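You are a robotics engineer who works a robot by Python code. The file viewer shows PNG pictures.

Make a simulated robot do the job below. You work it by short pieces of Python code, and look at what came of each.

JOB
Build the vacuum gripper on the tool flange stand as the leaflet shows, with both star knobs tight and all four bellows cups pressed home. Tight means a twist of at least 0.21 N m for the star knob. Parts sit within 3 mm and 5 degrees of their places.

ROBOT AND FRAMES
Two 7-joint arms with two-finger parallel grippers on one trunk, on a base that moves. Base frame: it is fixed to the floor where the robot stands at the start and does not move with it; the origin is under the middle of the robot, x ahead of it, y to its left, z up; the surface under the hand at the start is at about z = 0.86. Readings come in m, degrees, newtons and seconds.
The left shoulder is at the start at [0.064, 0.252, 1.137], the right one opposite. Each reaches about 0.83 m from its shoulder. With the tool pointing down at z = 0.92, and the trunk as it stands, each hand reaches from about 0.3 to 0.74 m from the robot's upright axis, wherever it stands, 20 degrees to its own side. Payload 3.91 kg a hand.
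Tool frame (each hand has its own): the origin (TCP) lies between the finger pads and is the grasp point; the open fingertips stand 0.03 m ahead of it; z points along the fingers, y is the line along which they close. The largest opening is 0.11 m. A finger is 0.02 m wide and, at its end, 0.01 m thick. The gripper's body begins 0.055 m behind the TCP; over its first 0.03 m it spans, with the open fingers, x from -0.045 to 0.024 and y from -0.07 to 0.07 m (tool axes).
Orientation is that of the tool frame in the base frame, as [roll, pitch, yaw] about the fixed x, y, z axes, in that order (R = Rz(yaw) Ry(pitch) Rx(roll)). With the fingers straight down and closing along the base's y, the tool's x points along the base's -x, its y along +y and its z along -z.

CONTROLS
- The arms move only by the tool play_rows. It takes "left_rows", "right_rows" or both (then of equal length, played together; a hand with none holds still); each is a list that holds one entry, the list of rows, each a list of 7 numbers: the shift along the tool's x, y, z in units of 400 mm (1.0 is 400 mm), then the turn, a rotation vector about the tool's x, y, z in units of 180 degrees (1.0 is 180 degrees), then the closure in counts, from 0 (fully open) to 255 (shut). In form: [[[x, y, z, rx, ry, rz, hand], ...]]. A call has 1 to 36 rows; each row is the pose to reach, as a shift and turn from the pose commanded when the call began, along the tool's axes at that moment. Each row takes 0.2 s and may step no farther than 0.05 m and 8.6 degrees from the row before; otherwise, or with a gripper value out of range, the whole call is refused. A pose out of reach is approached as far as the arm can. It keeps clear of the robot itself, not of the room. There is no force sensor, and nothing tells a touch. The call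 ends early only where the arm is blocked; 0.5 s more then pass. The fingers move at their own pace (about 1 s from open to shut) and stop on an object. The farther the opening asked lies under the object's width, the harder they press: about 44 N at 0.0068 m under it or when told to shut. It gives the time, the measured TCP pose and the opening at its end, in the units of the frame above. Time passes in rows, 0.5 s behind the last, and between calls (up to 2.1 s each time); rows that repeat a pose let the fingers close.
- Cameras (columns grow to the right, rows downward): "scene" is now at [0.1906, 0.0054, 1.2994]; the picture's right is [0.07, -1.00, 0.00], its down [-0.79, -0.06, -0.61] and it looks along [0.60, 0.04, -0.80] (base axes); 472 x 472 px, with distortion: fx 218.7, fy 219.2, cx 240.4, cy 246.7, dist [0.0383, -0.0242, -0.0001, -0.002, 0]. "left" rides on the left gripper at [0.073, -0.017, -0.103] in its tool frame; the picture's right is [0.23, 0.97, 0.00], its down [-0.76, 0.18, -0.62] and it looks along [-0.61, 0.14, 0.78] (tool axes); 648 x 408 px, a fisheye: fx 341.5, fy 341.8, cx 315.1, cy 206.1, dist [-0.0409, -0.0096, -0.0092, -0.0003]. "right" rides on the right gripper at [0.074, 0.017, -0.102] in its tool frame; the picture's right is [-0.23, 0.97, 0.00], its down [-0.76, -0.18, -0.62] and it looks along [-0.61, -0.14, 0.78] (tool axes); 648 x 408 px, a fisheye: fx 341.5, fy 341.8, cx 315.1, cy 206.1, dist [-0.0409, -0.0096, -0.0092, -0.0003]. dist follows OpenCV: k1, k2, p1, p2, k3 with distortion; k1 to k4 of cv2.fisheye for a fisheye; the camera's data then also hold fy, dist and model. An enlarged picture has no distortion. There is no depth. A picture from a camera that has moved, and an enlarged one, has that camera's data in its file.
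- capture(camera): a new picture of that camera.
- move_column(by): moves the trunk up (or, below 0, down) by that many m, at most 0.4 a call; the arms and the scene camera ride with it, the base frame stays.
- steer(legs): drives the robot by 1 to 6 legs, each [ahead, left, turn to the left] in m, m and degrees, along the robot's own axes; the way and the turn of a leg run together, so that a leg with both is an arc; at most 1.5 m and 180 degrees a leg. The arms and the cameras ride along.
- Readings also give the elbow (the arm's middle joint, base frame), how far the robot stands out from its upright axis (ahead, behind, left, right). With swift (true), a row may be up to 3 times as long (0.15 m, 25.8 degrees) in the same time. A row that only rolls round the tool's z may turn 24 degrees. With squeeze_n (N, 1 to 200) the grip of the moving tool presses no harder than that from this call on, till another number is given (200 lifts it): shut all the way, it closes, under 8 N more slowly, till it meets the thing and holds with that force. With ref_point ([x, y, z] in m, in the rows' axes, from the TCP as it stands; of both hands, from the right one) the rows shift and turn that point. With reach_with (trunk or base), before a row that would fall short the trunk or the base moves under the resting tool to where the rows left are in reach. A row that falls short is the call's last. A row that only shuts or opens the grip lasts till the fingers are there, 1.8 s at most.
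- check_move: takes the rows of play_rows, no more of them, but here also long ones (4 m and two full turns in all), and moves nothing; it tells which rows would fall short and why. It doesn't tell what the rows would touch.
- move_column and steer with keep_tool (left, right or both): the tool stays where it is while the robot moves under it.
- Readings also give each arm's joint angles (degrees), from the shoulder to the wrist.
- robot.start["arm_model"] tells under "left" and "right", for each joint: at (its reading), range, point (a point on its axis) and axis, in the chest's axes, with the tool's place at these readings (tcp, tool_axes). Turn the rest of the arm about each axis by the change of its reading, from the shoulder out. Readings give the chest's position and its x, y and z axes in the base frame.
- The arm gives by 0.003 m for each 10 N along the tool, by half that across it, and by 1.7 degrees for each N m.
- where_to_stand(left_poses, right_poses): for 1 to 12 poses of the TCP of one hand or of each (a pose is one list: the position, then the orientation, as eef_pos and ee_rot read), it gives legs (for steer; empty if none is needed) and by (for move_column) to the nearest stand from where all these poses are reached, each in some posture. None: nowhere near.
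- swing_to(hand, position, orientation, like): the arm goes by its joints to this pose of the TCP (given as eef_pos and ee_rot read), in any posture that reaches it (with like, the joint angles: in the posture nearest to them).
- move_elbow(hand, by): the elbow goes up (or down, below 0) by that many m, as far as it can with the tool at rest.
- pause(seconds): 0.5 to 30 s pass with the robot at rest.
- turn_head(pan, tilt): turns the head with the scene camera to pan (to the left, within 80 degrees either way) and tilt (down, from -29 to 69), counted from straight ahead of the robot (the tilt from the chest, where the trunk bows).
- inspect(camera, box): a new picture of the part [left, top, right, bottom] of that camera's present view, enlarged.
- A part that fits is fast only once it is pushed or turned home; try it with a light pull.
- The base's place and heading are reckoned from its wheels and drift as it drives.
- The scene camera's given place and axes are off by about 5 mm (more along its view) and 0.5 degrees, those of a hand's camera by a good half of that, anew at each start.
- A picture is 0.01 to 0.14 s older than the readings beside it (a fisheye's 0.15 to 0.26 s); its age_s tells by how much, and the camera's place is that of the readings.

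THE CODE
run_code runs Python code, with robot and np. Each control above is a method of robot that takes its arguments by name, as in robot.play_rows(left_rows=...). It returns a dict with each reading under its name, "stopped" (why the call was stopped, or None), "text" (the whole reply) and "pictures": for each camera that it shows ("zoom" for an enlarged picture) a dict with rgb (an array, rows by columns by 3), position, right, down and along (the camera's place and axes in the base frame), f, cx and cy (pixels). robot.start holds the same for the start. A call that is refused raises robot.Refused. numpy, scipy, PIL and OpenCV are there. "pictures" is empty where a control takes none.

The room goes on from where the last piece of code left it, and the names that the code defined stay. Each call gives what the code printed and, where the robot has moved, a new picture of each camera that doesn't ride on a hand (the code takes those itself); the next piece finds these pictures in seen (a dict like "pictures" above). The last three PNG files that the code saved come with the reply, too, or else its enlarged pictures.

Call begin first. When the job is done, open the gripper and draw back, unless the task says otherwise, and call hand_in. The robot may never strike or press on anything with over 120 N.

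Request:
begin()

```text
The code runs in /workdir/runs/start0.
time: 0.0
left_eef_pos: [0.4299, 0.0438, 1.1832]
left_ee_rot: [179.9, 0.2, -179.9]
left_finger_gap: 0.11
left_joint angles: [144.6, 18.5, -83.3, 93.2, -62.3, 103.0, -100.4]
left_elbow: [0.351, 0.3324, 1.2929]
right_eef_pos: [0.2883, -0.2263, 1.2322]
right_ee_rot: [-180.0, 0.0, 180.0]
right_finger_gap: 0.1101
right_joint angles: [24.2, 136.2, 46.7, 122.1, -30.5, 91.0, -125.6]
right_elbow: [0.0969, -0.4664, 1.3906]
trunk travel left (down, up): [-0.4, 0.114]
robot x, y, heading: [-0.0034, 0.0013, -0.1]
stands out: [0.475, 0.291, 0.393, 0.544]
chest position: [0.0458, -0.0006, 1.1457]
chest axes: [[0.8926, 0.0, -0.4508], [0.0, 1.0, 0.0], [0.4508, 0.0, 0.8926]]
head pan, tilt: [4.1, 52.7]
at 0 s; pictures: scene
```

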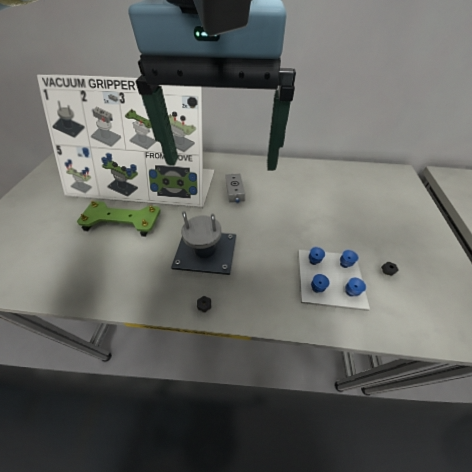

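```python
import numpy as np, cv2, json
from PIL import Image
print(robot.start.keys())
print({k:(v if k!='rgb' else v.shape) for k,v in robot.start['pictures']['scene'].items()})
print(robot.start['arm_model'])
r=robot.inspect(camera='scene',box=[30,60,210,210])
print(r['text'])
Image.fromarray(r['pictures']['zoom']['rgb']).save('a.png')
for c in ['left','right']:
    r=robot.capture(camera=c)
    print(r['text'])
    print({k:(v if k!='rgb' else v.shape) for k,v in r['pictures'][c].items()})
    Image.fromarray(r['pictures'][c]['rgb']).save(c+'.png')
```

```text
dict_keys(['stopped', 'text', 'time', 'left_eef_pos', 'left_ee_rot', 'left_finger_gap', 'left_joint angles', 'left_elbow', 'right_eef_pos', 'right_ee_rot', 'right_finger_gap', 'right_joint angles', 'right_elbow', 'trunk travel left (down, up)', 'robot x, y, heading', 'stands out', 'chest position', 'chest axes', 'head pan, tilt', 'pictures', 'arm_model'])
{'position': array([0.1906, 0.0054, 1.2994]), 'right': array([ 0.0709, -0.9975,  0.    ]), 'down': array([-0.7932, -0.0564, -0.6063]), 'along': array([ 0.6048,  0.043 , -0.7952]), 'f': 218.7, 'cx': 240.4, 'cy': 246.7, 'fy': 219.2, 'dist': array([ 0.0383, -0.0242, -0.0001, -0.002 ,  0.    ]), 'model': 'radial', 'age_s': 0.046, 'rgb': (472, 472, 3)}
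{'left': {'at': [144.57, 18.54, -83.27, 93.25, -62.3, 102.96, -100.45], 'range': [[-66.0, 170.0], [-23.0, 147.0], [-147.0, 147.0], [2.0, 144.0], [-164.0, 164.0], [-115.0, 115.0], [-172.0, 172.0]], 'point': [[0.02, 0.182, 0.0], [0.02, 0.252, 0.0], [0.0749, 0.2837, 0.0771], [0.2056, 0.3295, 0.2669], [0.2277, 0.2433, 0.3182], [0.2395, 0.0431, 0.3768], [0.2644, 0.0431, 0.3278]], 'axis': [[0.0, -1.0, 0.0], [-0.8148, 0.0, 0.5797], [-0.5497, -0.3179, -0.7725], [0.8308, -0.1111, -0.5454], [-0.0563, 0.9581, -0.2809], [0.8765, 0.1821, 0.4456], [-0.4533, 0.0007, 0.8913]], 'slides': [False, False, False, False, False, False, False], 'tcp': [0.3256, 0.043, 0.2075], 'tool_axes': [[-0.8913, -0.0008, -0.4533], [-0.0004, 1.0, -0.001], [0.4533, -0.0007, -0.8913]]}, 'right': {'at': [24.16, 136.18, 46.68, 122.08, -30.53, 90.97, -125.65], 'range': [[-66.0, 170.0], [-23.0, 147.0], [-147.0, 147.0], [2.0, 144.0], [-164.0, 164.0], [-115.0, 115.0], [-172.0, 172.0]], 'point': [[0.02, -0.182, 0.0], [0.02, -0.252, 0.0], [-0.0095, -0.3211, 0.0657], [-0.0657, -0.4667, 0.2413], [-0.0161, -0.396, 0.2971], [0.0909, -0.2263, 0.3552], [0.1157, -0.2263, 0.3061]], 'axis': [[0.0, -1.0, 0.0], [-0.9124, 0.0, -0.4093], [-0.2953, -0.6924, 0.6583], [-0.8582, 0.495, 0.1356], [0.5125, 0.8125, 0.2778], [-0.7254, 0.5828, -0.3664], [0.4508, 0.0, -0.8926]], 'slides': [False, False, False, False, False, False, False], 'tcp': [0.1766, -0.2263, 0.1856], 'tool_axes': [[-0.8926, 0.0, -0.4508], [0.0, 1.0, 0.0], [0.4508, 0.0, -0.8926]]}}
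2.63 times; it has an f, cx and cy of its own
taken
{'position': array([0.3553, 0.0257, 1.2867]), 'right': array([-0.2281,  0.9737, -0.0022]), 'down': array([0.7606, 0.1795, 0.6239]), 'along': array([ 0.6079,  0.1406, -0.7815]), 'f': 341.5, 'cx': 315.1, 'cy': 206.1, 'fy': 341.8, 'dist': array([-0.0409, -0.0096, -0.0092, -0.0003]), 'model': 'fisheye', 'age_s': 0.186, 'rgb': (408, 648, 3)}
taken
{'position': array([ 0.2129, -0.2078,  1.3343]), 'right': array([0.2281, 0.9736, 0.0012]), 'down': array([ 0.761 , -0.1791,  0.6235]), 'along': array([ 0.6073, -0.1413, -0.7817]), 'f': 341.5, 'cx': 315.1, 'cy': 206.1, 'fy': 341.8, 'dist': array([-0.0409, -0.0096, -0.0092, -0.0003]), 'model': 'fisheye', 'age_s': 0.198, 'rgb': (408, 648, 3)}
at 0 s; pictures: a.png, left.png, right.png
```

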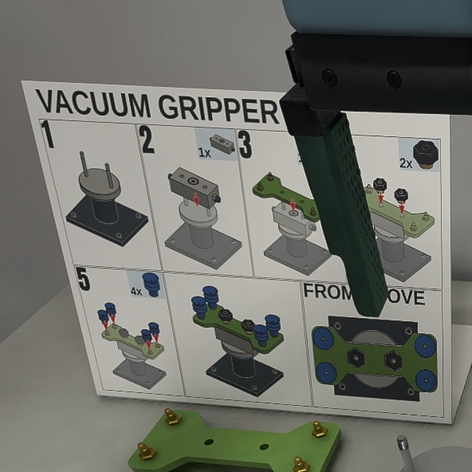

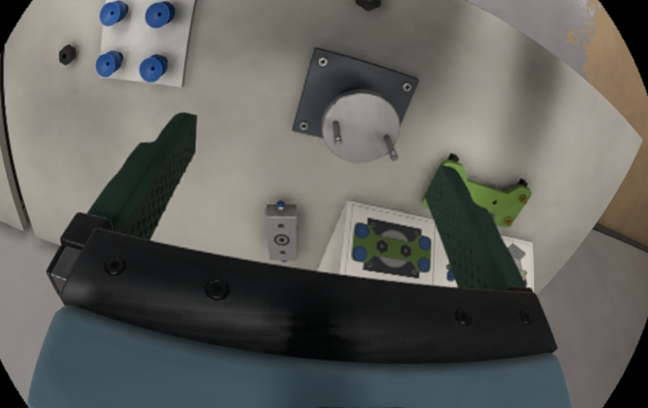

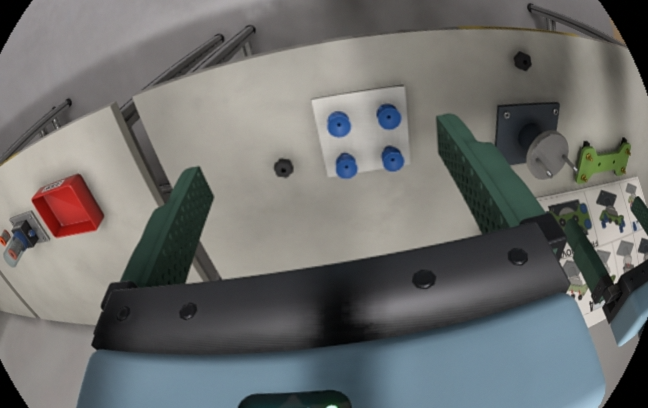

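```python
from scipy.spatial.transform import Rotation as Rot
S={}
def upd(r):
    for k,v in r.items():
        if k not in('text','pictures','stopped'): S[k]=v
    return r
upd(robot.start)
def RM(e): return Rot.from_euler('xyz',e,degrees=True).as_matrix()
def EU(R): return Rot.from_matrix(R).as_euler('xyz',degrees=True)
def Rdown(yaw):
    # yaw 0: tool x=-X, y=+Y, z=-Z
    return Rot.from_euler('z',yaw,degrees=True).as_matrix()@np.diag([-1.,1,-1])
CMD={h:[np.array(S[h+'_eef_pos'],float),RM(S[h+'_ee_rot'])] for h in('left','right')}
G={'left':0,'right':0}
def meas(h): return np.array(S[h+'_eef_pos'],float),RM(S[h+'_ee_rot'])
def sync(h): CMD[h]=list(meas(h))
def mkrows(h,way,step=0.04,astep=7.5):
    # way: list of (p,R,g); from commanded pose
    p0,R0=CMD[h]; pc,Rc=p0,R0; rows=[]
    for (p,R,g) in way:
        p=np.array(p,float)
        rv=Rot.from_matrix(Rc.T@R).as_rotvec()
        n=max(1,int(np.ceil(np.linalg.norm(p-pc)/step-1e-9)),int(np.ceil(np.degrees(np.linalg.norm(rv))/astep-1e-9)))
        for i in range(1,n+1):
            pi=pc+(p-pc)*i/n; Ri=Rc@Rot.from_rotvec(rv*i/n).as_matrix()
            rows.append((pi,Ri,g))
        pc,Rc=p,R
    return rows
def rel(h,poses):
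    p0,R0=CMD[h]
    return [list(map(float,list(R0.T@(p-p0)/0.4)+list(Rot.from_matrix(R0.T@R).as_rotvec()/np.pi)))+[float(g)] for p,R,g in poses]
def play(h,poses,verbose=True,**kw):
    r=None
    while poses:
        ch,poses=poses[:36],poses[36:]
        r=upd(robot.play_rows(**{h+'_rows':[rel(h,ch)]},**kw))
        CMD[h]=[np.array(ch[-1][0]),ch[-1][1]]; G[h]=ch[-1][2]
        if r['stopped']:
            print('STOPPED',r['stopped']); print(r['text']); sync(h); break
    if verbose: show(h)
    return r
def show(h):
    p,R=meas(h)
    print(h,'t=%.1f'%S['time'],'pos',p,'rot',S[h+'_ee_rot'],'gap',S[h+'_finger_gap'],'err mm',np.round((p-CMD[h][0])*1000,1),'deg',np.round(np.degrees(Rot.from_matrix(R@CMD[h][1].T).as_rotvec()),2),'q',S[h+'_joint angles'])
def go(h,p=None,R=None,g=None,step=0.04,astep=7.5,verbose=True,**kw):
    p=CMD[h][0] if p is None else p; R=CMD[h][1] if R is None else R; g=G[h] if g is None else g
    return play(h,mkrows(h,[(p,R,g)],step,astep),verbose,**kw)
def save(pic,name,scale=1):
    im=Image.fromarray(pic['rgb'])
    if scale!=1: im=im.resize((int(im.width*scale),int(im.height*scale)),Image.LANCZOS)
    im.save(name)
def cap(c,name=None,scale=1):
    pic=robot.capture(camera=c)['pictures'][c]
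    if name: save(pic,name,scale)
    return pic
def zoom(c,box,name=None,scale=1):
    pic=robot.inspect(camera=c,box=[int(b) for b in box])['pictures']['zoom']
    if name: save(pic,name,scale)
    return pic
def ray(pic,u,v):
    K=np.array([[pic['f'],0,pic['cx']],[0,pic.get('fy',pic['f']),pic['cy']],[0,0,1.]])
    pt=np.array([[[u,v]]],float); m=pic.get('model')
    if m=='fisheye': x,y=cv2.fisheye.undistortPoints(pt,K,np.array(pic['dist'],float))[0,0]
    elif m=='radial': x,y=cv2.undistortPoints(pt,K,np.array(pic['dist'],float))[0,0]
    else: x,y=(u-K[0,2])/K[0,0],(v-K[1,2])/K[1,1]
    d=np.array(pic['right'])*x+np.array(pic['down'])*y+np.array(pic['along'])
    return np.array(pic['position'],float),d/np.linalg.norm(d)
def onz(pic,u,v,z):
    o,d=ray(pic,u,v); return o+d*(z-o[2])/d[2]
def proj(pic,P):
    P=np.atleast_2d(np.array(P,float))-pic['position']
    Q=np.stack([P@pic['right'],P@pic['down'],P@pic['along']],1)
    K=np.array([[pic['f'],0,pic['cx']],[0,pic.get('fy',pic['f']),pic['cy']],[0,0,1.]]); m=pic.get('model')
    if m=='fisheye': uv=cv2.fisheye.projectPoints(Q[None],np.zeros(3),np.zeros(3),K,np.array(pic['dist'],float))[0][0]
    elif m=='radial': uv=cv2.projectPoints(Q,np.zeros(3),np.zeros(3),K,np.array(pic['dist'],float))[0][:,0]
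    else: uv=Q[:,:2]/Q[:,2:]*[K[0,0],K[1,1]]+[K[0,2],K[1,2]]
    return uv if len(uv)>1 else uv[0]
def tri(obs):
    A=np.zeros((3,3));b=np.zeros(3);rs=[ray(*o) for o in obs]
    for o,d in rs:
        M=np.eye(3)-np.outer(d,d);A+=M;b+=M@o
    P=np.linalg.solve(A,b)
    return P,[round(1000*np.linalg.norm(np.cross(P-o,d)),2) for o,d in rs]
np.set_printoptions(precision=4,suppress=True,linewidth=160)
go('left',[0.33,0.33,1.2],Rdown(0))
z=zoom('scene',[30,60,210,210],'a.png',2)
print({k:(v if k!='rgb' else v.shape) for k,v in z.items()})
```

```text
left t=2.2 pos [0.3323 0.3295 1.2007] rot [-180.0, 0.1, -179.9] gap 0.11 err mm [ 2.3 -0.5  0.7] deg [ 0.  -0.1  0.1] q [160.7, 68.2, -90.6, 119.1, -53.7, 115.4, -120.7]
{'position': array([0.191 , 0.005 , 1.2999]), 'right': array([ 0.0707, -0.9975, -0.0003]), 'down': array([-0.7935, -0.0561, -0.6059]), 'along': array([ 0.6044,  0.0431, -0.7955]), 'f': 574.5, 'cx': 549.7, 'cy': 527.3, 'age_s': 0.053, 'rgb': (472, 472, 3)}
at 2 s; pictures: scene, a.png
```

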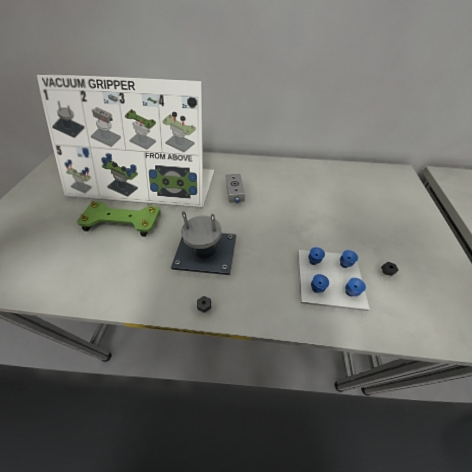

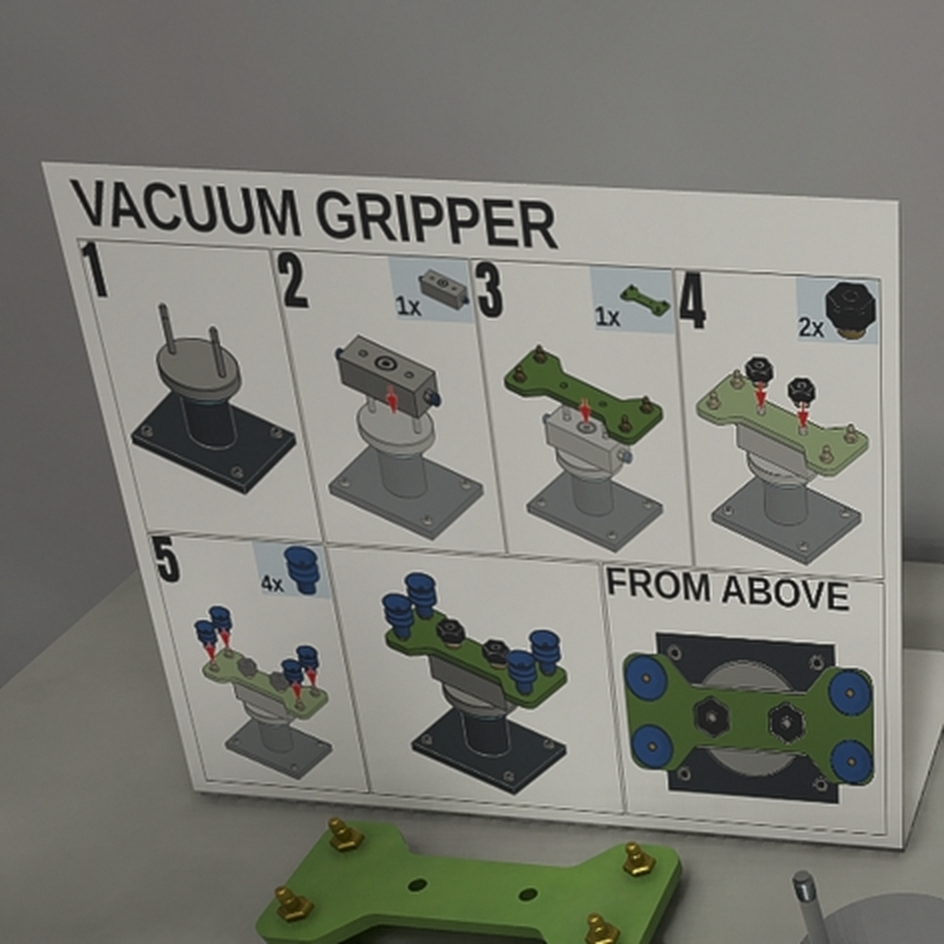

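```python
z=zoom('scene',[75,85,135,150],'a.png',2)
z=zoom('scene',[125,85,200,155],'b.png',2)
z=zoom('scene',[55,135,145,205],'c.png',2)
```

```text
at 2 s; pictures: a.png, b.png, c.png
```

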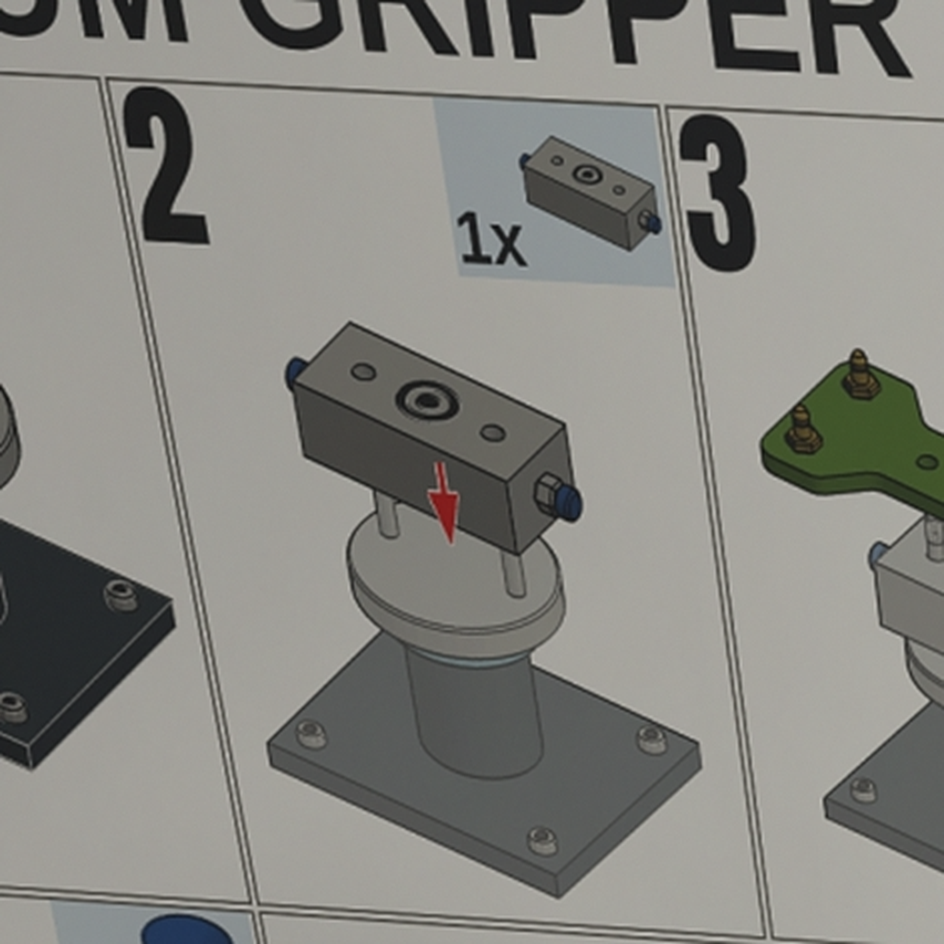

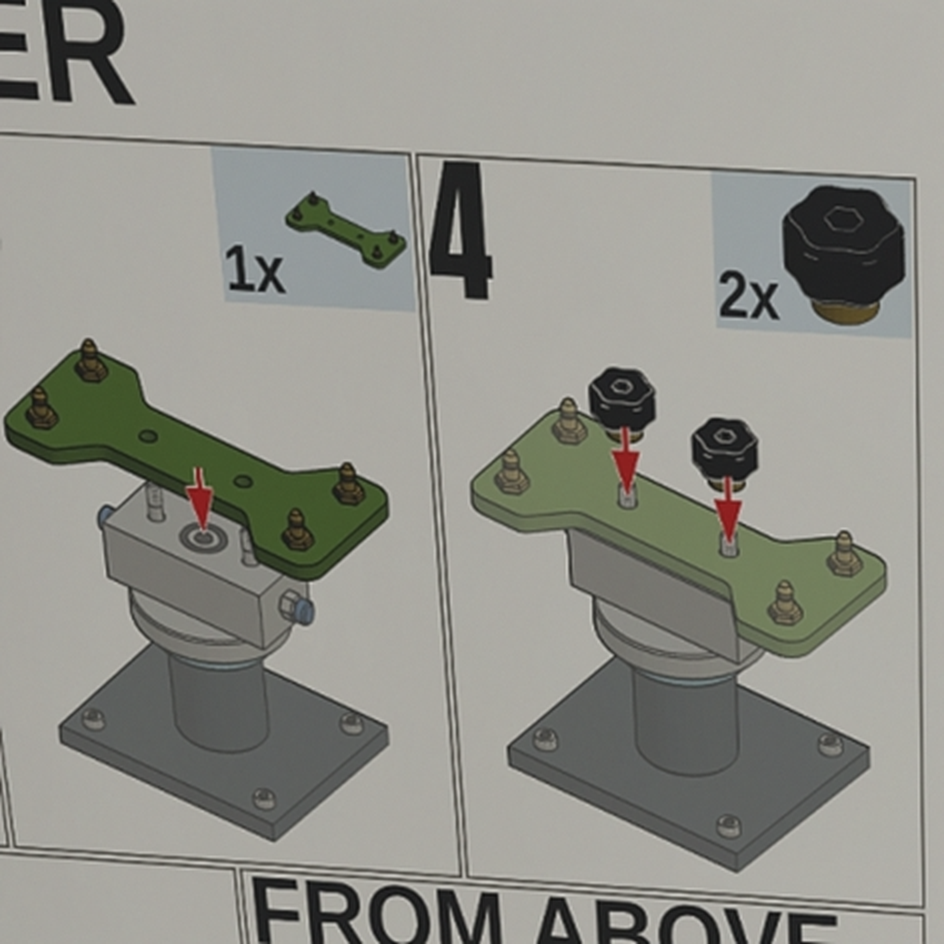

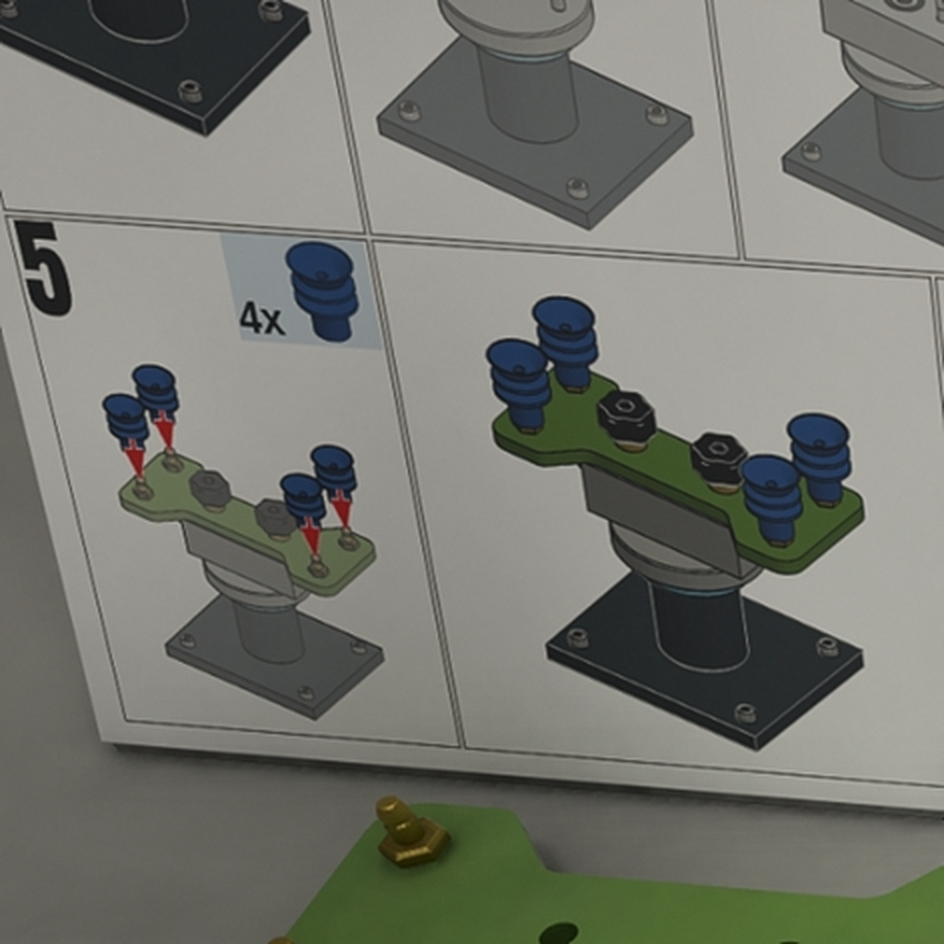

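```python
zs=zoom('scene',[165,200,245,280],'a.png',2)
zb=zoom('scene',[205,160,265,220],'b.png',2)
zp=zoom('scene',[72,175,167,260],'c.png',2)
```

```text
at 2 s; pictures: a.png, b.png, c.png
```

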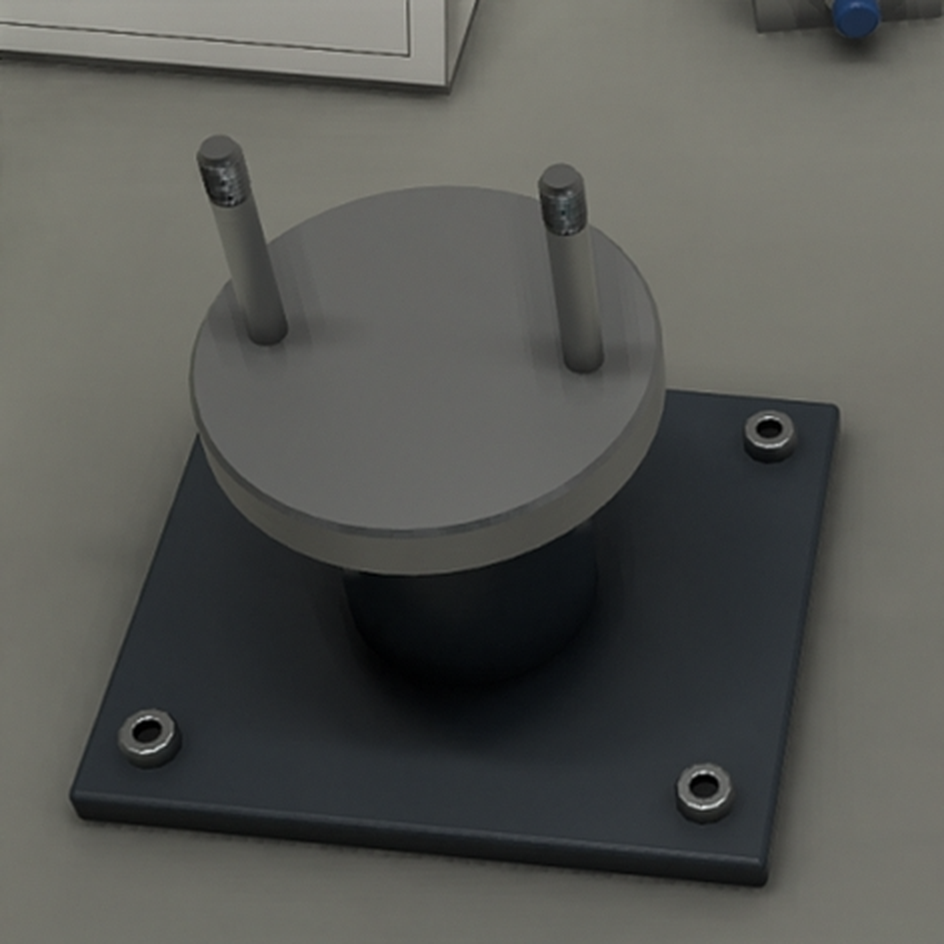

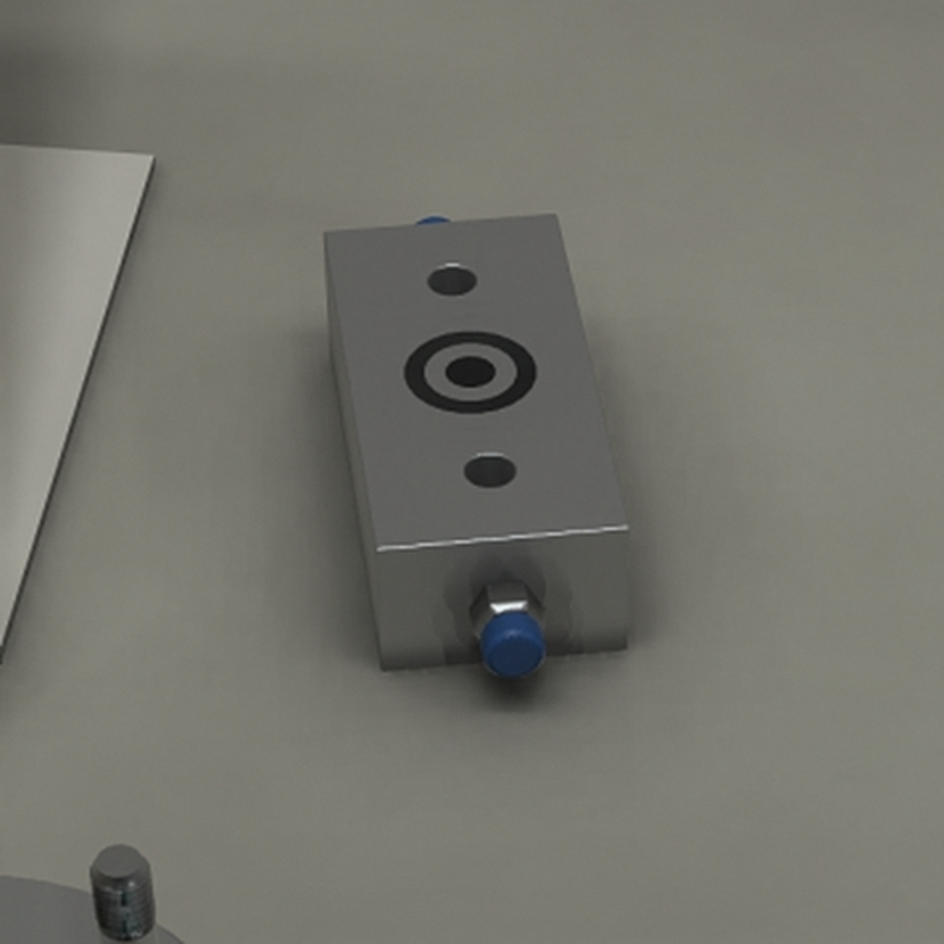

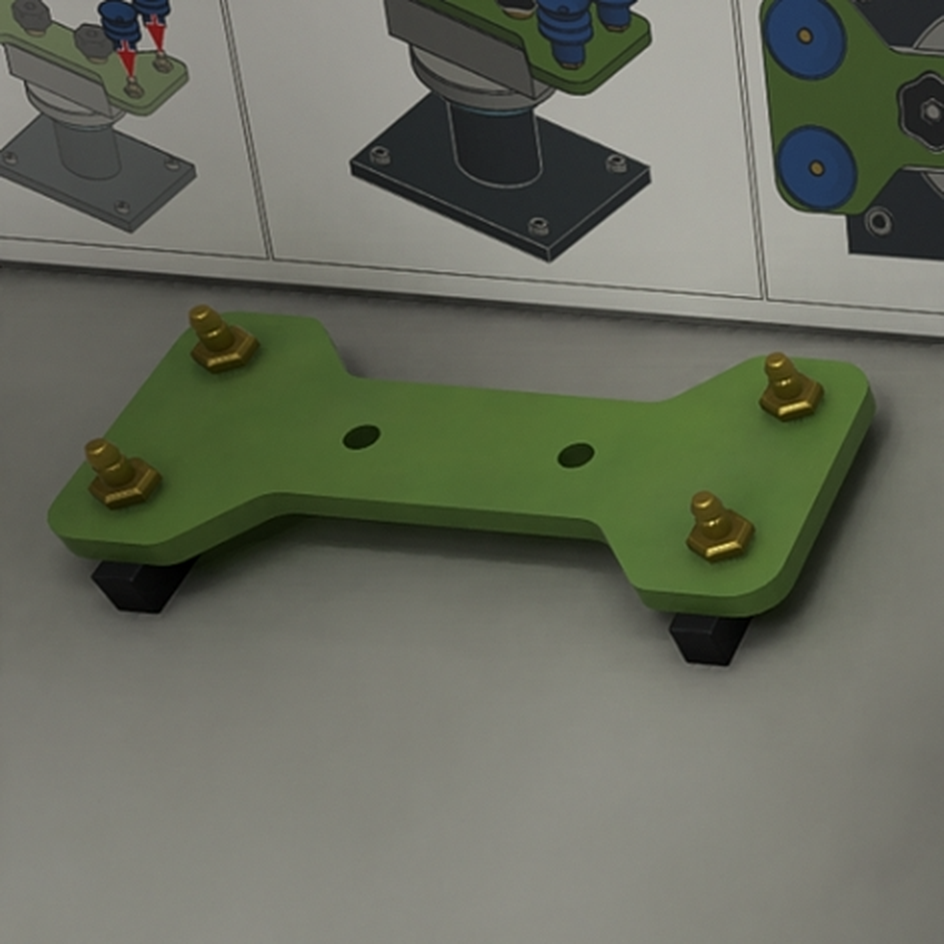

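```python
zc=zoom('scene',[295,235,375,315],'a.png',2)
zk1=zoom('scene',[180,280,230,330],'b.png',2)
zk2=zoom('scene',[365,243,415,293],'c.png',2)
```

```text
at 2 s; pictures: a.png, b.png, c.png
```

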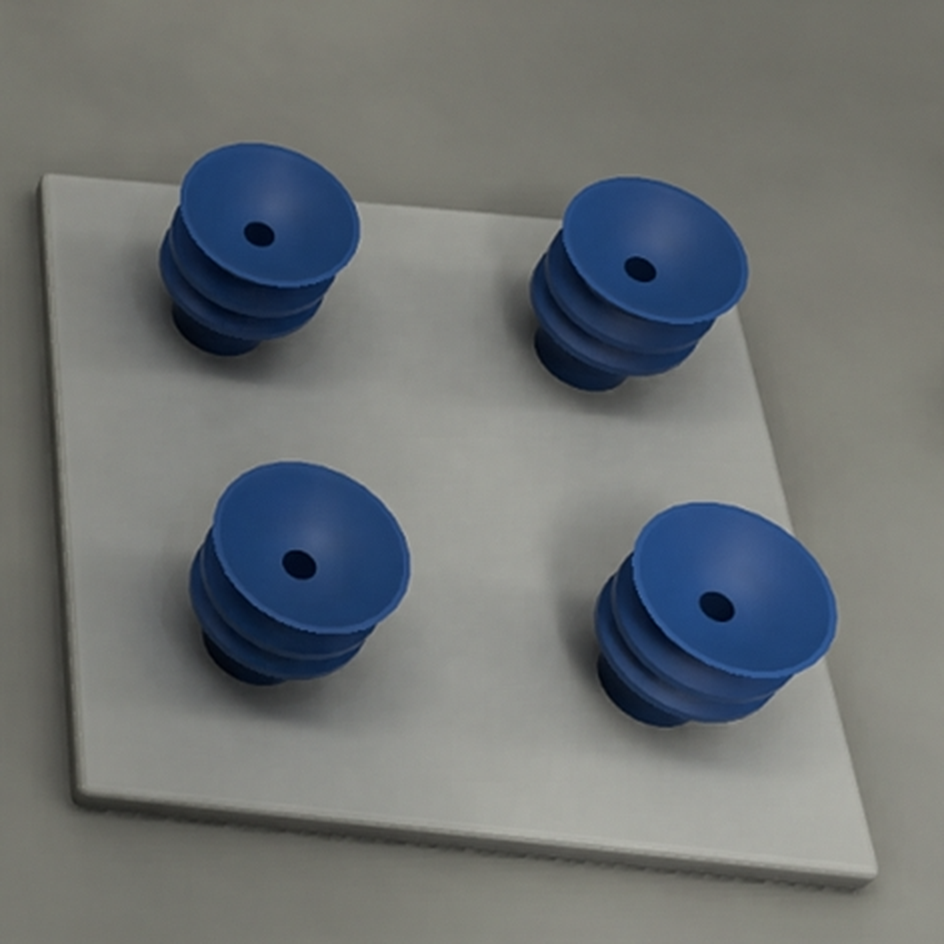

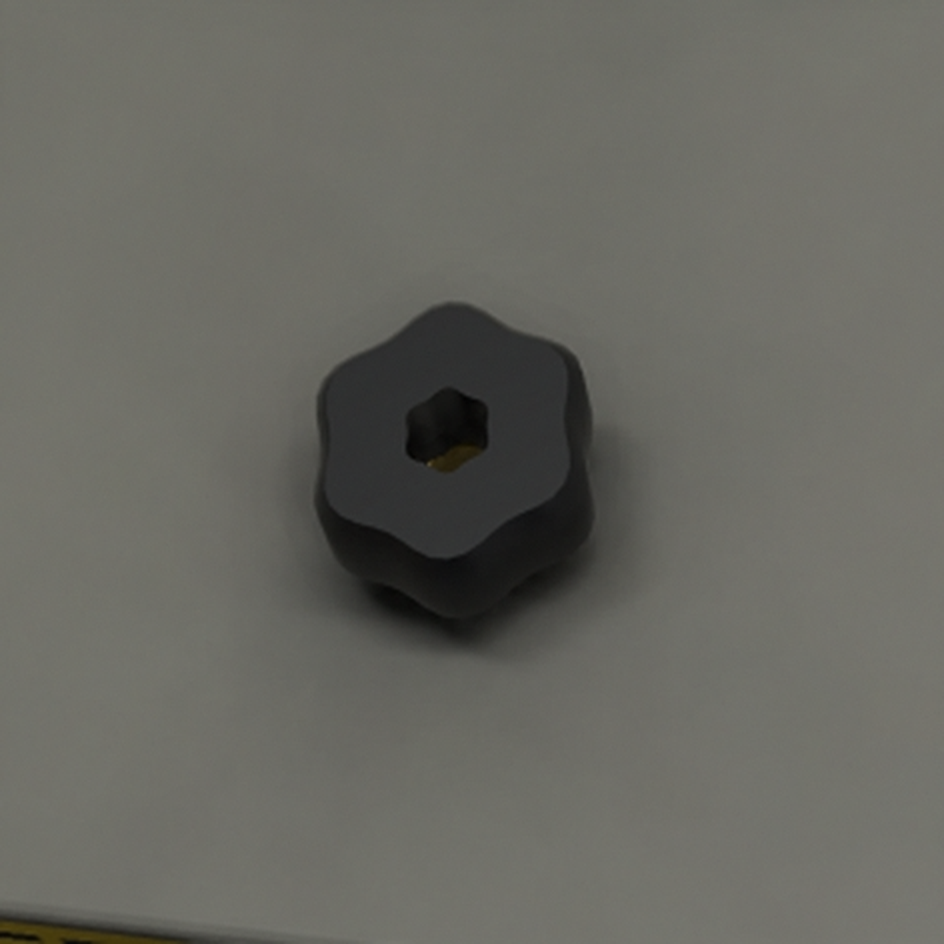

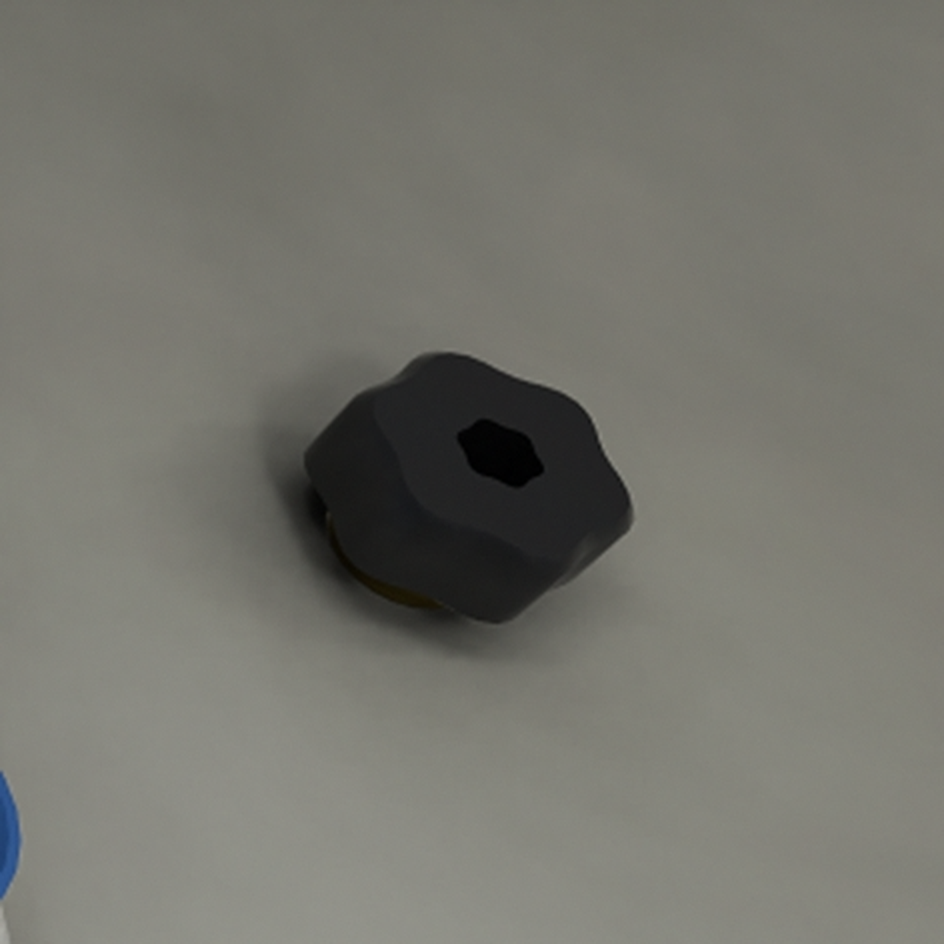

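```python
def z2(u,v): return ((u+0.5)/2-0.5,(v+0.5)/2-0.5)
sc=seen['scene']
print('block top', [onz(zb,*z2(*p),0.89) for p in [(452,280),(470,371),(490,470),(324,233),(556,214),(628,527),(377,549)]])
print('block bottom', [onz(zb,*z2(*p),0.86) for p in [(382,670),(627,648)]])
print('stand base', [onz(zs,*z2(*p),0.86) for p in [(78,819),(766,886)]])
for z in (0.92,0.93,0.94): print('stud base',z,[onz(zs,*z2(*p),z) for p in [(268,330),(583,358)]])
for z in (0.96,0.97,0.98): print('stud top',z,[onz(zs,*z2(*p),z) for p in [(218,150),(560,178)]])
print('plate', [onz(zp,*z2(*p),0.885) for p in [(361,437),(575,455),(224,347),(124,483),(790,397),(719,537)]])
print('cups',[onz(zc,*z2(*p),0.90) for p in [(270,214),(655,250),(312,548),(735,589)]])
print('knobs',onz(zk1,*z2(447,430),0.88),onz(zk2,*z2(500,453),0.88))
print('leaflet',[onz(sc,*p,0.86) for p in [(65,196),(203,208),(215,170)]])
print('table edge',[onz(sc,*p,0.86) for p in [(0,310),(200,332),(470,362)]])
print(S)
```

```text
block top [array([0.7669, 0.0666, 0.89  ]), array([0.7384, 0.0606, 0.89  ]), array([0.7092, 0.0544, 0.89  ]), array([0.7805, 0.0934, 0.89  ]), array([0.7901, 0.0478, 0.89  ]), array([0.6947, 0.0278, 0.89  ]), array([0.6853, 0.073 , 0.89  ])]
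block bottom [array([0.6866, 0.0735, 0.86  ]), array([0.6961, 0.0276, 0.86  ])]
stand base [array([0.4473, 0.1842, 0.86  ]), array([0.4418, 0.0469, 0.86  ])]
stud base 0.92 [array([0.5256, 0.1516, 0.92  ]), array([0.5227, 0.0886, 0.92  ])]
stud base 0.93 [array([0.5168, 0.1477, 0.93  ]), array([0.5139, 0.0864, 0.93  ])]
stud base 0.94 [array([0.508 , 0.1439, 0.94  ]), array([0.5052, 0.0842, 0.94  ])]
stud top 0.96 [array([0.5344, 0.1552, 0.96  ]), array([0.5315, 0.0903, 0.96  ])]
stud top 0.97 [array([0.5243, 0.1508, 0.97  ]), array([0.5215, 0.0878, 0.97  ])]
stud top 0.98 [array([0.5142, 0.1464, 0.98  ]), array([0.5115, 0.0853, 0.98  ])]
plate [array([0.5905, 0.3836, 0.885 ]), array([0.588 , 0.3248, 0.885 ]), array([0.6218, 0.436 , 0.885 ]), array([0.5698, 0.4377, 0.885 ]), array([0.6134, 0.2755, 0.885 ]), array([0.562 , 0.2774, 0.885 ])]
cups [array([ 0.4891, -0.1473,  0.9   ]), array([ 0.4858, -0.218 ,  0.9   ]), array([ 0.4177, -0.1444,  0.9   ]), array([ 0.4149, -0.2154,  0.9   ])]
knobs [0.3637 0.0914 0.88  ] [ 0.4771 -0.3133  0.88  ]
leaflet [array([0.6787, 0.5671, 0.86  ]), array([0.6585, 0.1474, 0.86  ]), array([0.8475, 0.1387, 0.86  ])]
table edge [array([0.3283, 0.5076, 0.86  ]), array([0.3127, 0.0922, 0.86  ]), array([ 0.2946, -0.4032,  0.86  ])]
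{'time': 2.2, 'left_eef_pos': [0.3323, 0.3295, 1.2007], 'left_ee_rot': [-180.0, 0.1, -179.9], 'left_finger_gap': 0.11, 'left_joint angles': [160.7, 68.2, -90.6, 119.1, -53.7, 115.4, -120.7], 'left_elbow': [0.1741, 0.5511, 1.2429], 'right_eef_pos': [0.2884, -0.227, 1.231], 'right_ee_rot': [-180.0, 0.0, 180.0], 'right_finger_gap': 0.1101, 'right_joint angles': [24.1, 136.2, 46.6, 122.2, -30.6, 90.9, -125.6], 'right_elbow': [0.0969, -0.4664, 1.3906], 'trunk travel left (down, up)': [-0.4, 0.114], 'robot x, y, heading': [-0.0033, 0.0013, -0.1], 'stands out': [0.383, 0.29, 0.617, 0.545], 'chest position': [0.0462, -0.0009, 1.1462], 'chest axes': [[0.8928, 0.0001, -0.4504], [0.0, 1.0, 0.0003], [0.4504, -0.0002, 0.8928]], 'head pan, tilt': [4.1, 52.7], 'arm_model': {'left': {'at': [144.57, 18.54, -83.27, 93.25, -62.3, 102.96, -100.45], 'range': [[-66.0, 170.0], [-23.0, 147.0], [-147.0, 147.0], [2.0, 144.0], [-164.0, 164.0], [-115.0, 115.0], [-172.0, 172.0]], 'point': [[0.02, 0.182, 0.0], [0.02, 0.252, 0.0], [0.0749, 0.2837, 0.0771], [0.2056, 0.3295, 0.2669], [0.2277, 0.2433, 0.3182], [0.2395, 0.0431, 0.3768], [0.2644, 0.0431, 0.3278]], 'axis': [[0.0, -1.0, 0.0], [-0.8148, 0.0, 0.5797], [-0.5497, -0.3179, -0.7725], [0.8308, -0.1111, -0.5454], [-0.0563, 0.9581, -0.2809], [0.8765, 0.1821, 0.4456], [-0.4533, 0.0007, 0.8913]], 'slides': [False, False, False, False, False, False, False], 'tcp': [0.3256, 0.043, 0.2075], 'tool_axes': [[-0.8913, -0.0008, -0.4533], [-0.0004, 1.0, -0.001], [0.4533, -0.0007, -0.8913]]}, 'right': {'at': [24.16, 136.18, 46.68, 122.08, -30.53, 90.97, -125.65], 'range': [[-66.0, 170.0], [-23.0, 147.0], [-147.0, 147.0], [2.0, 144.0], [-164.0, 164.0], [-115.0, 115.0], [-172.0, 172.0]], 'point': [[0.02, -0.182, 0.0], [0.02, -0.252, 0.0], [-0.0095, -0.3211, 0.0657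], [-0.0657, -0.4667, 0.2413], [-0.0161, -0.396, 0.2971], [0.0909, -0.2263, 0.3552], [0.1157, -0.2263, 0.3061]], 'axis': [[0.0, -1.0, 0.0], [-0.9124, 0.0, -0.4093], [-0.2953, -0.6924, 0.6583], [-0.8582, 0.495, 0.1356], [0.5125, 0.8125, 0.2778], [-0.7254, 0.5828, -0.3664], [0.4508, 0.0, -0.8926]], 'slides': [False, False, False, False, False, False, False], 'tcp': [0.1766, -0.2263, 0.1856], 'tool_axes': [[-0.8926, 0.0, -0.4508], [0.0, 1.0, 0.0], [0.4508, 0.0, -0.8926]]}}, "left joints allow a turn about the tool's z of": [50.0, -290.0]}
at 2 s; pictures: none, as the robot has not moved
```

```python
import time
def pose(p,R): return list(map(float,p))+list(map(float,EU(R)))
def chk(h,way):
    r=robot.check_move(**{h+'_rows':[rel(h,[(np.array(p,float),R,0) for p,R in way])]}); return r['text']
tests={'block':([0.738,0.06,0.89],12),'stand90':([0.513,0.117,0.97],88),'stand-90':([0.513,0.117,0.97],-92),'plate90':([0.589,0.354,0.9],88),'plate-90':([0.589,0.354,0.9],-92),'knob1':([0.364,0.091,0.895],0),'knob2':([0.477,-0.313,0.895],0)}
for k,(p,y) in tests.items():
    for h in('left','right'):
        r=robot.where_to_stand(**{h+'_poses':[pose(p,Rdown(y))]})
        print(k,h,r['text'].replace('\n',' | '))
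print(chk('right',[([0.5,-0.1,1.1],Rdown(0)),([0.738,0.06,1.0],Rdown(12)),([0.738,0.06,0.89],Rdown(12))]))
```

```text
block left legs: [[0.225, 0.0, 0.0]] | by: 0.0
block right legs: [[0.225, 0.075, 0.0]] | by: 0.0
stand90 left legs: [] | by: 0.0
stand90 right legs: [[0.075, 0.075, 0.0]] | by: 0.0
stand-90 left legs: [] | by: 0.0
stand-90 right legs: [[0.075, 0.075, 0.0]] | by: 0.0
plate90 left legs: [[0.075, 0.0, 0.0]] | by: 0.0
plate90 right legs: [[0.225, 0.225, 0.0]] | by: 0.0
plate-90 left legs: [[0.075, 0.0, 0.0]] | by: 0.0
plate-90 right legs: [[0.225, 0.225, 0.0]] | by: 0.0
knob1 left legs: [] | by: 0.0
knob1 right legs: [] | by: 0.0
knob2 left legs: [[0.15, -0.15, 0.0]] | by: 0.0
knob2 right legs: [] | by: 0.0
right hand would fall short: row 1, 2, 3 (row 1: joint 2 at its end (1 is at the shoulder); short by 0.07 m and 0.0 degrees; no clear posture reaches the last pose from here; it does with the base 0.2 m ahead and 0.0 to the left; with reach_with the robot looks for a place from which the rows are in reach)
at 2 s; pictures: scene
```

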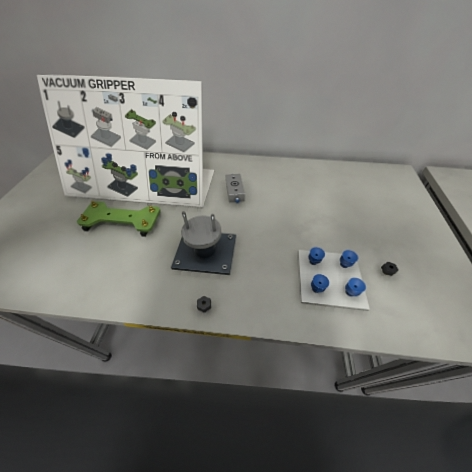

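```python
AM=robot.start['arm_model']
def fk_chest(h,q,allpts=False):
    m=AM[h]; R=np.eye(3); t=np.zeros(3); pts=[]; axs=[]
    for i in range(7):
        a=np.array(m['axis'][i]); a=a/np.linalg.norm(a); p=np.array(m['point'][i])
        pts.append(R@p+t); axs.append(R@a)
        Ri=Rot.from_rotvec(a*np.radians(q[i]-m['at'][i])).as_matrix()
        t=R@(p-Ri@p)+t; R=R@Ri
    P=R@np.array(m['tcp'])+t; Rt=R@np.array(m['tool_axes']).T
    return (P,Rt,np.array(pts),np.array(axs)) if allpts else (P,Rt)
def chest(): return np.array(S['chest position']),np.array(S['chest axes']).T
def fk(h,q,ch=None):
    c,C=ch or chest(); P,R,pts,axs=fk_chest(h,q,True); return c+C@P,C@R,c+pts@C.T,axs@C.T
for h in('left','right'):
    P,R,pts,axs=fk(h,S[h+'_joint angles']); print(h,P,EU(R),S[h+'_eef_pos'],S[h+'_ee_rot']); print(pts)
r=upd(robot.turn_head(pan=0,tilt=69)); print(r['text'])
```

```text
left [0.332  0.3291 1.2006] [-179.9184    0.0924 -179.9986] [0.3323, 0.3295, 1.2007] [-180.0, 0.1, -179.9]
[[0.0641 0.1811 1.1372]
 [0.0641 0.2511 1.1373]
 [0.0908 0.3438 1.163 ]
 [0.1734 0.5489 1.2422]
 [0.2355 0.4916 1.3006]
 [0.3317 0.3294 1.3905]
 [0.3318 0.3293 1.3356]]
right [ 0.2876 -0.2274  1.2313] [-179.9239   -0.0515  179.9531] [0.2884, -0.227, 1.231] [-180.0, 0.0, 180.0]
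[[ 0.0641 -0.1829  1.1371]
 [ 0.0641 -0.2529  1.1371]
 [ 0.0674 -0.322   1.2091]
 [ 0.0965 -0.4676  1.3911]
 [ 0.166  -0.3968  1.4183]
 [ 0.2877 -0.2271  1.4213]
 [ 0.2877 -0.2272  1.3663]]
time: 3.4
left_eef_pos: [0.3318, 0.3296, 1.201]
left_ee_rot: [179.9, 0.2, -179.9]
left_finger_gap: 0.11
left_joint angles: [160.6, 68.1, -90.5, 119.1, -53.7, 115.4, -120.6]
left_elbow: [0.1741, 0.5511, 1.2429]
right_eef_pos: [0.2864, -0.2261, 1.2303]
right_ee_rot: [-180.0, 0.0, 180.0]
right_finger_gap: 0.1101
right_joint angles: [24.1, 136.2, 46.6, 122.2, -30.6, 90.9, -125.6]
right_elbow: [0.0969, -0.4664, 1.3906]
trunk travel left (down, up): [-0.4, 0.114]
robot x, y, heading: [-0.0034, 0.0013, -0.1]
stands out: [0.382, 0.291, 0.617, 0.544]
chest position: [0.0456, -0.0006, 1.1462]
chest axes: [[0.893, 0.0, -0.45], [0.0, 1.0, 0.0], [0.45, 0.0, 0.893]]
head pan, tilt: [0.0, 68.7]
at 3 s; pictures: scene
```

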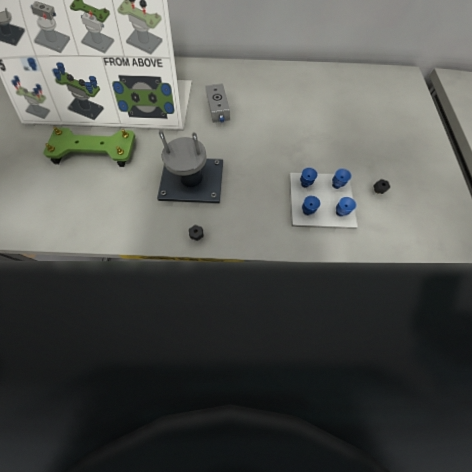

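```python
r=upd(robot.turn_head(pan=4,tilt=52))
print(chk('left',[([0.36,0.36,1.2],Rdown(100)),([0.36,0.36,1.2],Rdown(200))]))
play('left',mkrows('left',[([0.36,0.36,1.2],Rdown(100),0),([0.36,0.36,1.2],Rdown(200),0)]))
pic=cap('left','a.png',1.5)
p,R=meas('left'); print(R.T@(pic['position']-p), R.T@pic['along'])
```

```text
left hand would fall short: row 2 (row 2: joint 6, 7 at its end (1 is at the shoulder); short by 0.002 m and 117.0 degrees; another posture of the arm reaches the last pose; with reach_with the robot looks for a place from which the rows are in reach)
left t=10.6 pos [0.3602 0.3593 1.1991] rot [179.8, -0.2, 19.9] gap 0.11 err mm [ 0.2 -0.7 -0.9] deg [-0.12 -0.26 -0.1 ] q [166.0, 68.7, -100.7, 113.1, -58.2, 114.6, 69.8]
[ 0.0711 -0.0173 -0.1027] [-0.6087  0.1414  0.7807]
at 11 s; pictures: scene, a.png
```

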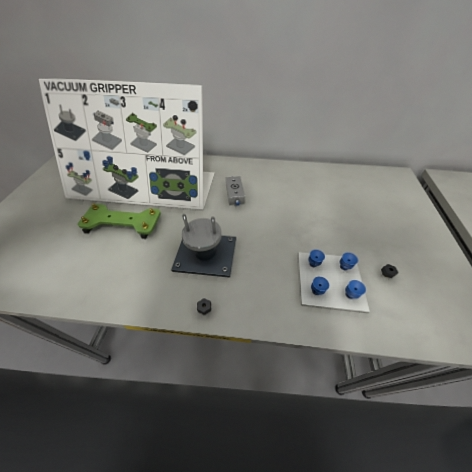

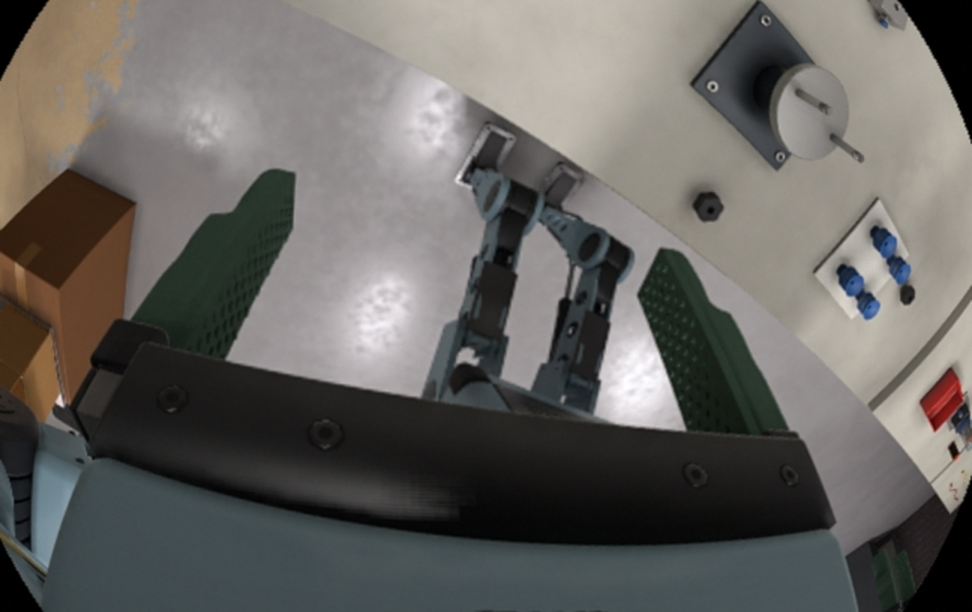

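```python
prev=None
for i in range(8):
    r=upd(robot.pause(seconds=0.7))
    cr=robot.capture(camera='left'); pic=cr['pictures']['left']
    p,R=meas('left')
    g=cv2.cvtColor(pic['rgb'],cv2.COLOR_RGB2GRAY).astype(np.float32)[0:160,440:600]
    if prev is None: prev=g
    sh=cv2.phaseCorrelate(prev,g)[0]
    print(S['time'],p,S['left_ee_rot'],pic['position'],R.T@(pic['position']-p),S['chest position'],S['right_eef_pos'],np.round(sh,2))
print(cr.keys())
```

```text
11.3 [0.3602 0.3593 1.1991] [179.8, -0.2, 19.8] [0.4221 0.3997 1.3018] [ 0.0723 -0.0167 -0.1025] [0.0454, 0.0001, 1.146] [0.2864, -0.2261, 1.2303] [0. 0.]
12.0 [0.3602 0.3593 1.199 ] [179.8, -0.1, 19.7] [0.4222 0.3997 1.3017] [ 0.0722 -0.0168 -0.1026] [0.0454, 0.0001, 1.146] [0.2864, -0.2261, 1.2303] [ 0.08 -0.09]
12.7 [0.3602 0.3593 1.1991] [179.8, -0.1, 19.7] [0.4221 0.3997 1.3017] [ 0.0721 -0.0168 -0.1025] [0.0454, 0.0001, 1.146] [0.2864, -0.2261, 1.2303] [ 0.06 -0.05]
13.4 [0.3602 0.3593 1.1991] [179.8, -0.1, 19.7] [0.4221 0.3997 1.3017] [ 0.0721 -0.0168 -0.1025] [0.0454, 0.0001, 1.146] [0.2864, -0.2261, 1.2303] [ 0.05 -0.05]
14.1 [0.3602 0.3593 1.1991] [179.8, -0.1, 19.7] [0.4221 0.3997 1.3017] [ 0.0721 -0.0168 -0.1025] [0.0454, 0.0001, 1.146] [0.2864, -0.2261, 1.2303] [ 0.06 -0.06]
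14.8 [0.3602 0.3593 1.1991] [179.8, -0.1, 19.7] [0.4221 0.3997 1.3017] [ 0.0721 -0.0168 -0.1025] [0.0454, 0.0001, 1.146] [0.2864, -0.2261, 1.2303] [ 0.07 -0.05]
15.5 [0.3602 0.3593 1.1991] [179.8, -0.1, 19.7] [0.4221 0.3997 1.3017] [ 0.0721 -0.0168 -0.1025] [0.0454, 0.0001, 1.146] [0.2864, -0.2261, 1.2303] [ 0.06 -0.06]
16.2 [0.3602 0.3593 1.1991] [179.8, -0.1, 19.7] [0.4221 0.3997 1.3017] [ 0.0721 -0.0168 -0.1025] [0.0454, 0.0001, 1.146] [0.2864, -0.2261, 1.2303] [ 0.06 -0.03]
dict_keys(['stopped', 'text', 'taken', 'pictures'])
at 16 s; pictures: scene
```

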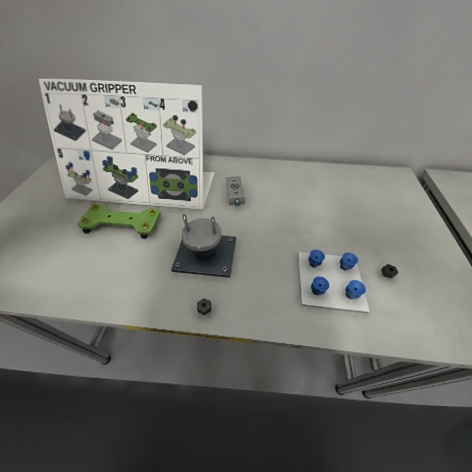

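```python
Rv=Rdown(225)@Rot.from_euler('y',-30,degrees=True).as_matrix()
print(Rv[:,2])
print(chk('left',[([0.30,0.40,1.1],Rv)]))
```

```text
[-0.3536 -0.3536 -0.866 ]
every row is in reach
at 16 s; pictures: scene
```

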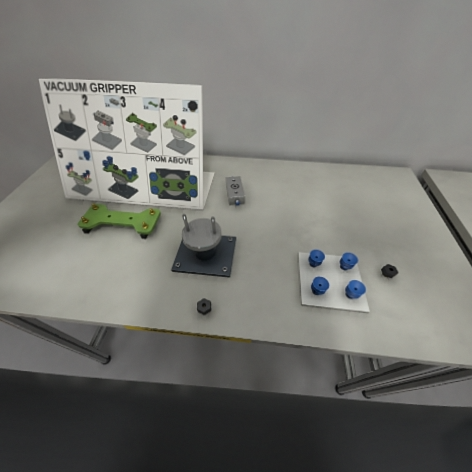

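```python
go('left',[0.30,0.40,1.1],Rv)
pic=cap('left','a.png',1.5)
im=pic['rgb'].copy()
for x in (0.3,0.2,0.1,0.0):
    uv=proj(pic,[[x,y,0.86] for y in np.linspace(-0.2,0.2,9)])
    cv2.polylines(im,[uv.astype(np.int32)],False,(255,255,0),1)
Image.fromarray(im).resize((972,612)).save('a.png')
```

```text
left t=17.8 pos [0.2975 0.3995 1.0979] rot [-179.8, 30.0, 44.9] gap 0.11 err mm [-2.5 -0.5 -2.1] deg [ 0.12  0.12 -0.2 ] q [152.9, 87.9, -103.3, 116.0, -46.3, 114.6, 87.4]
at 18 s; pictures: scene, a.png
```

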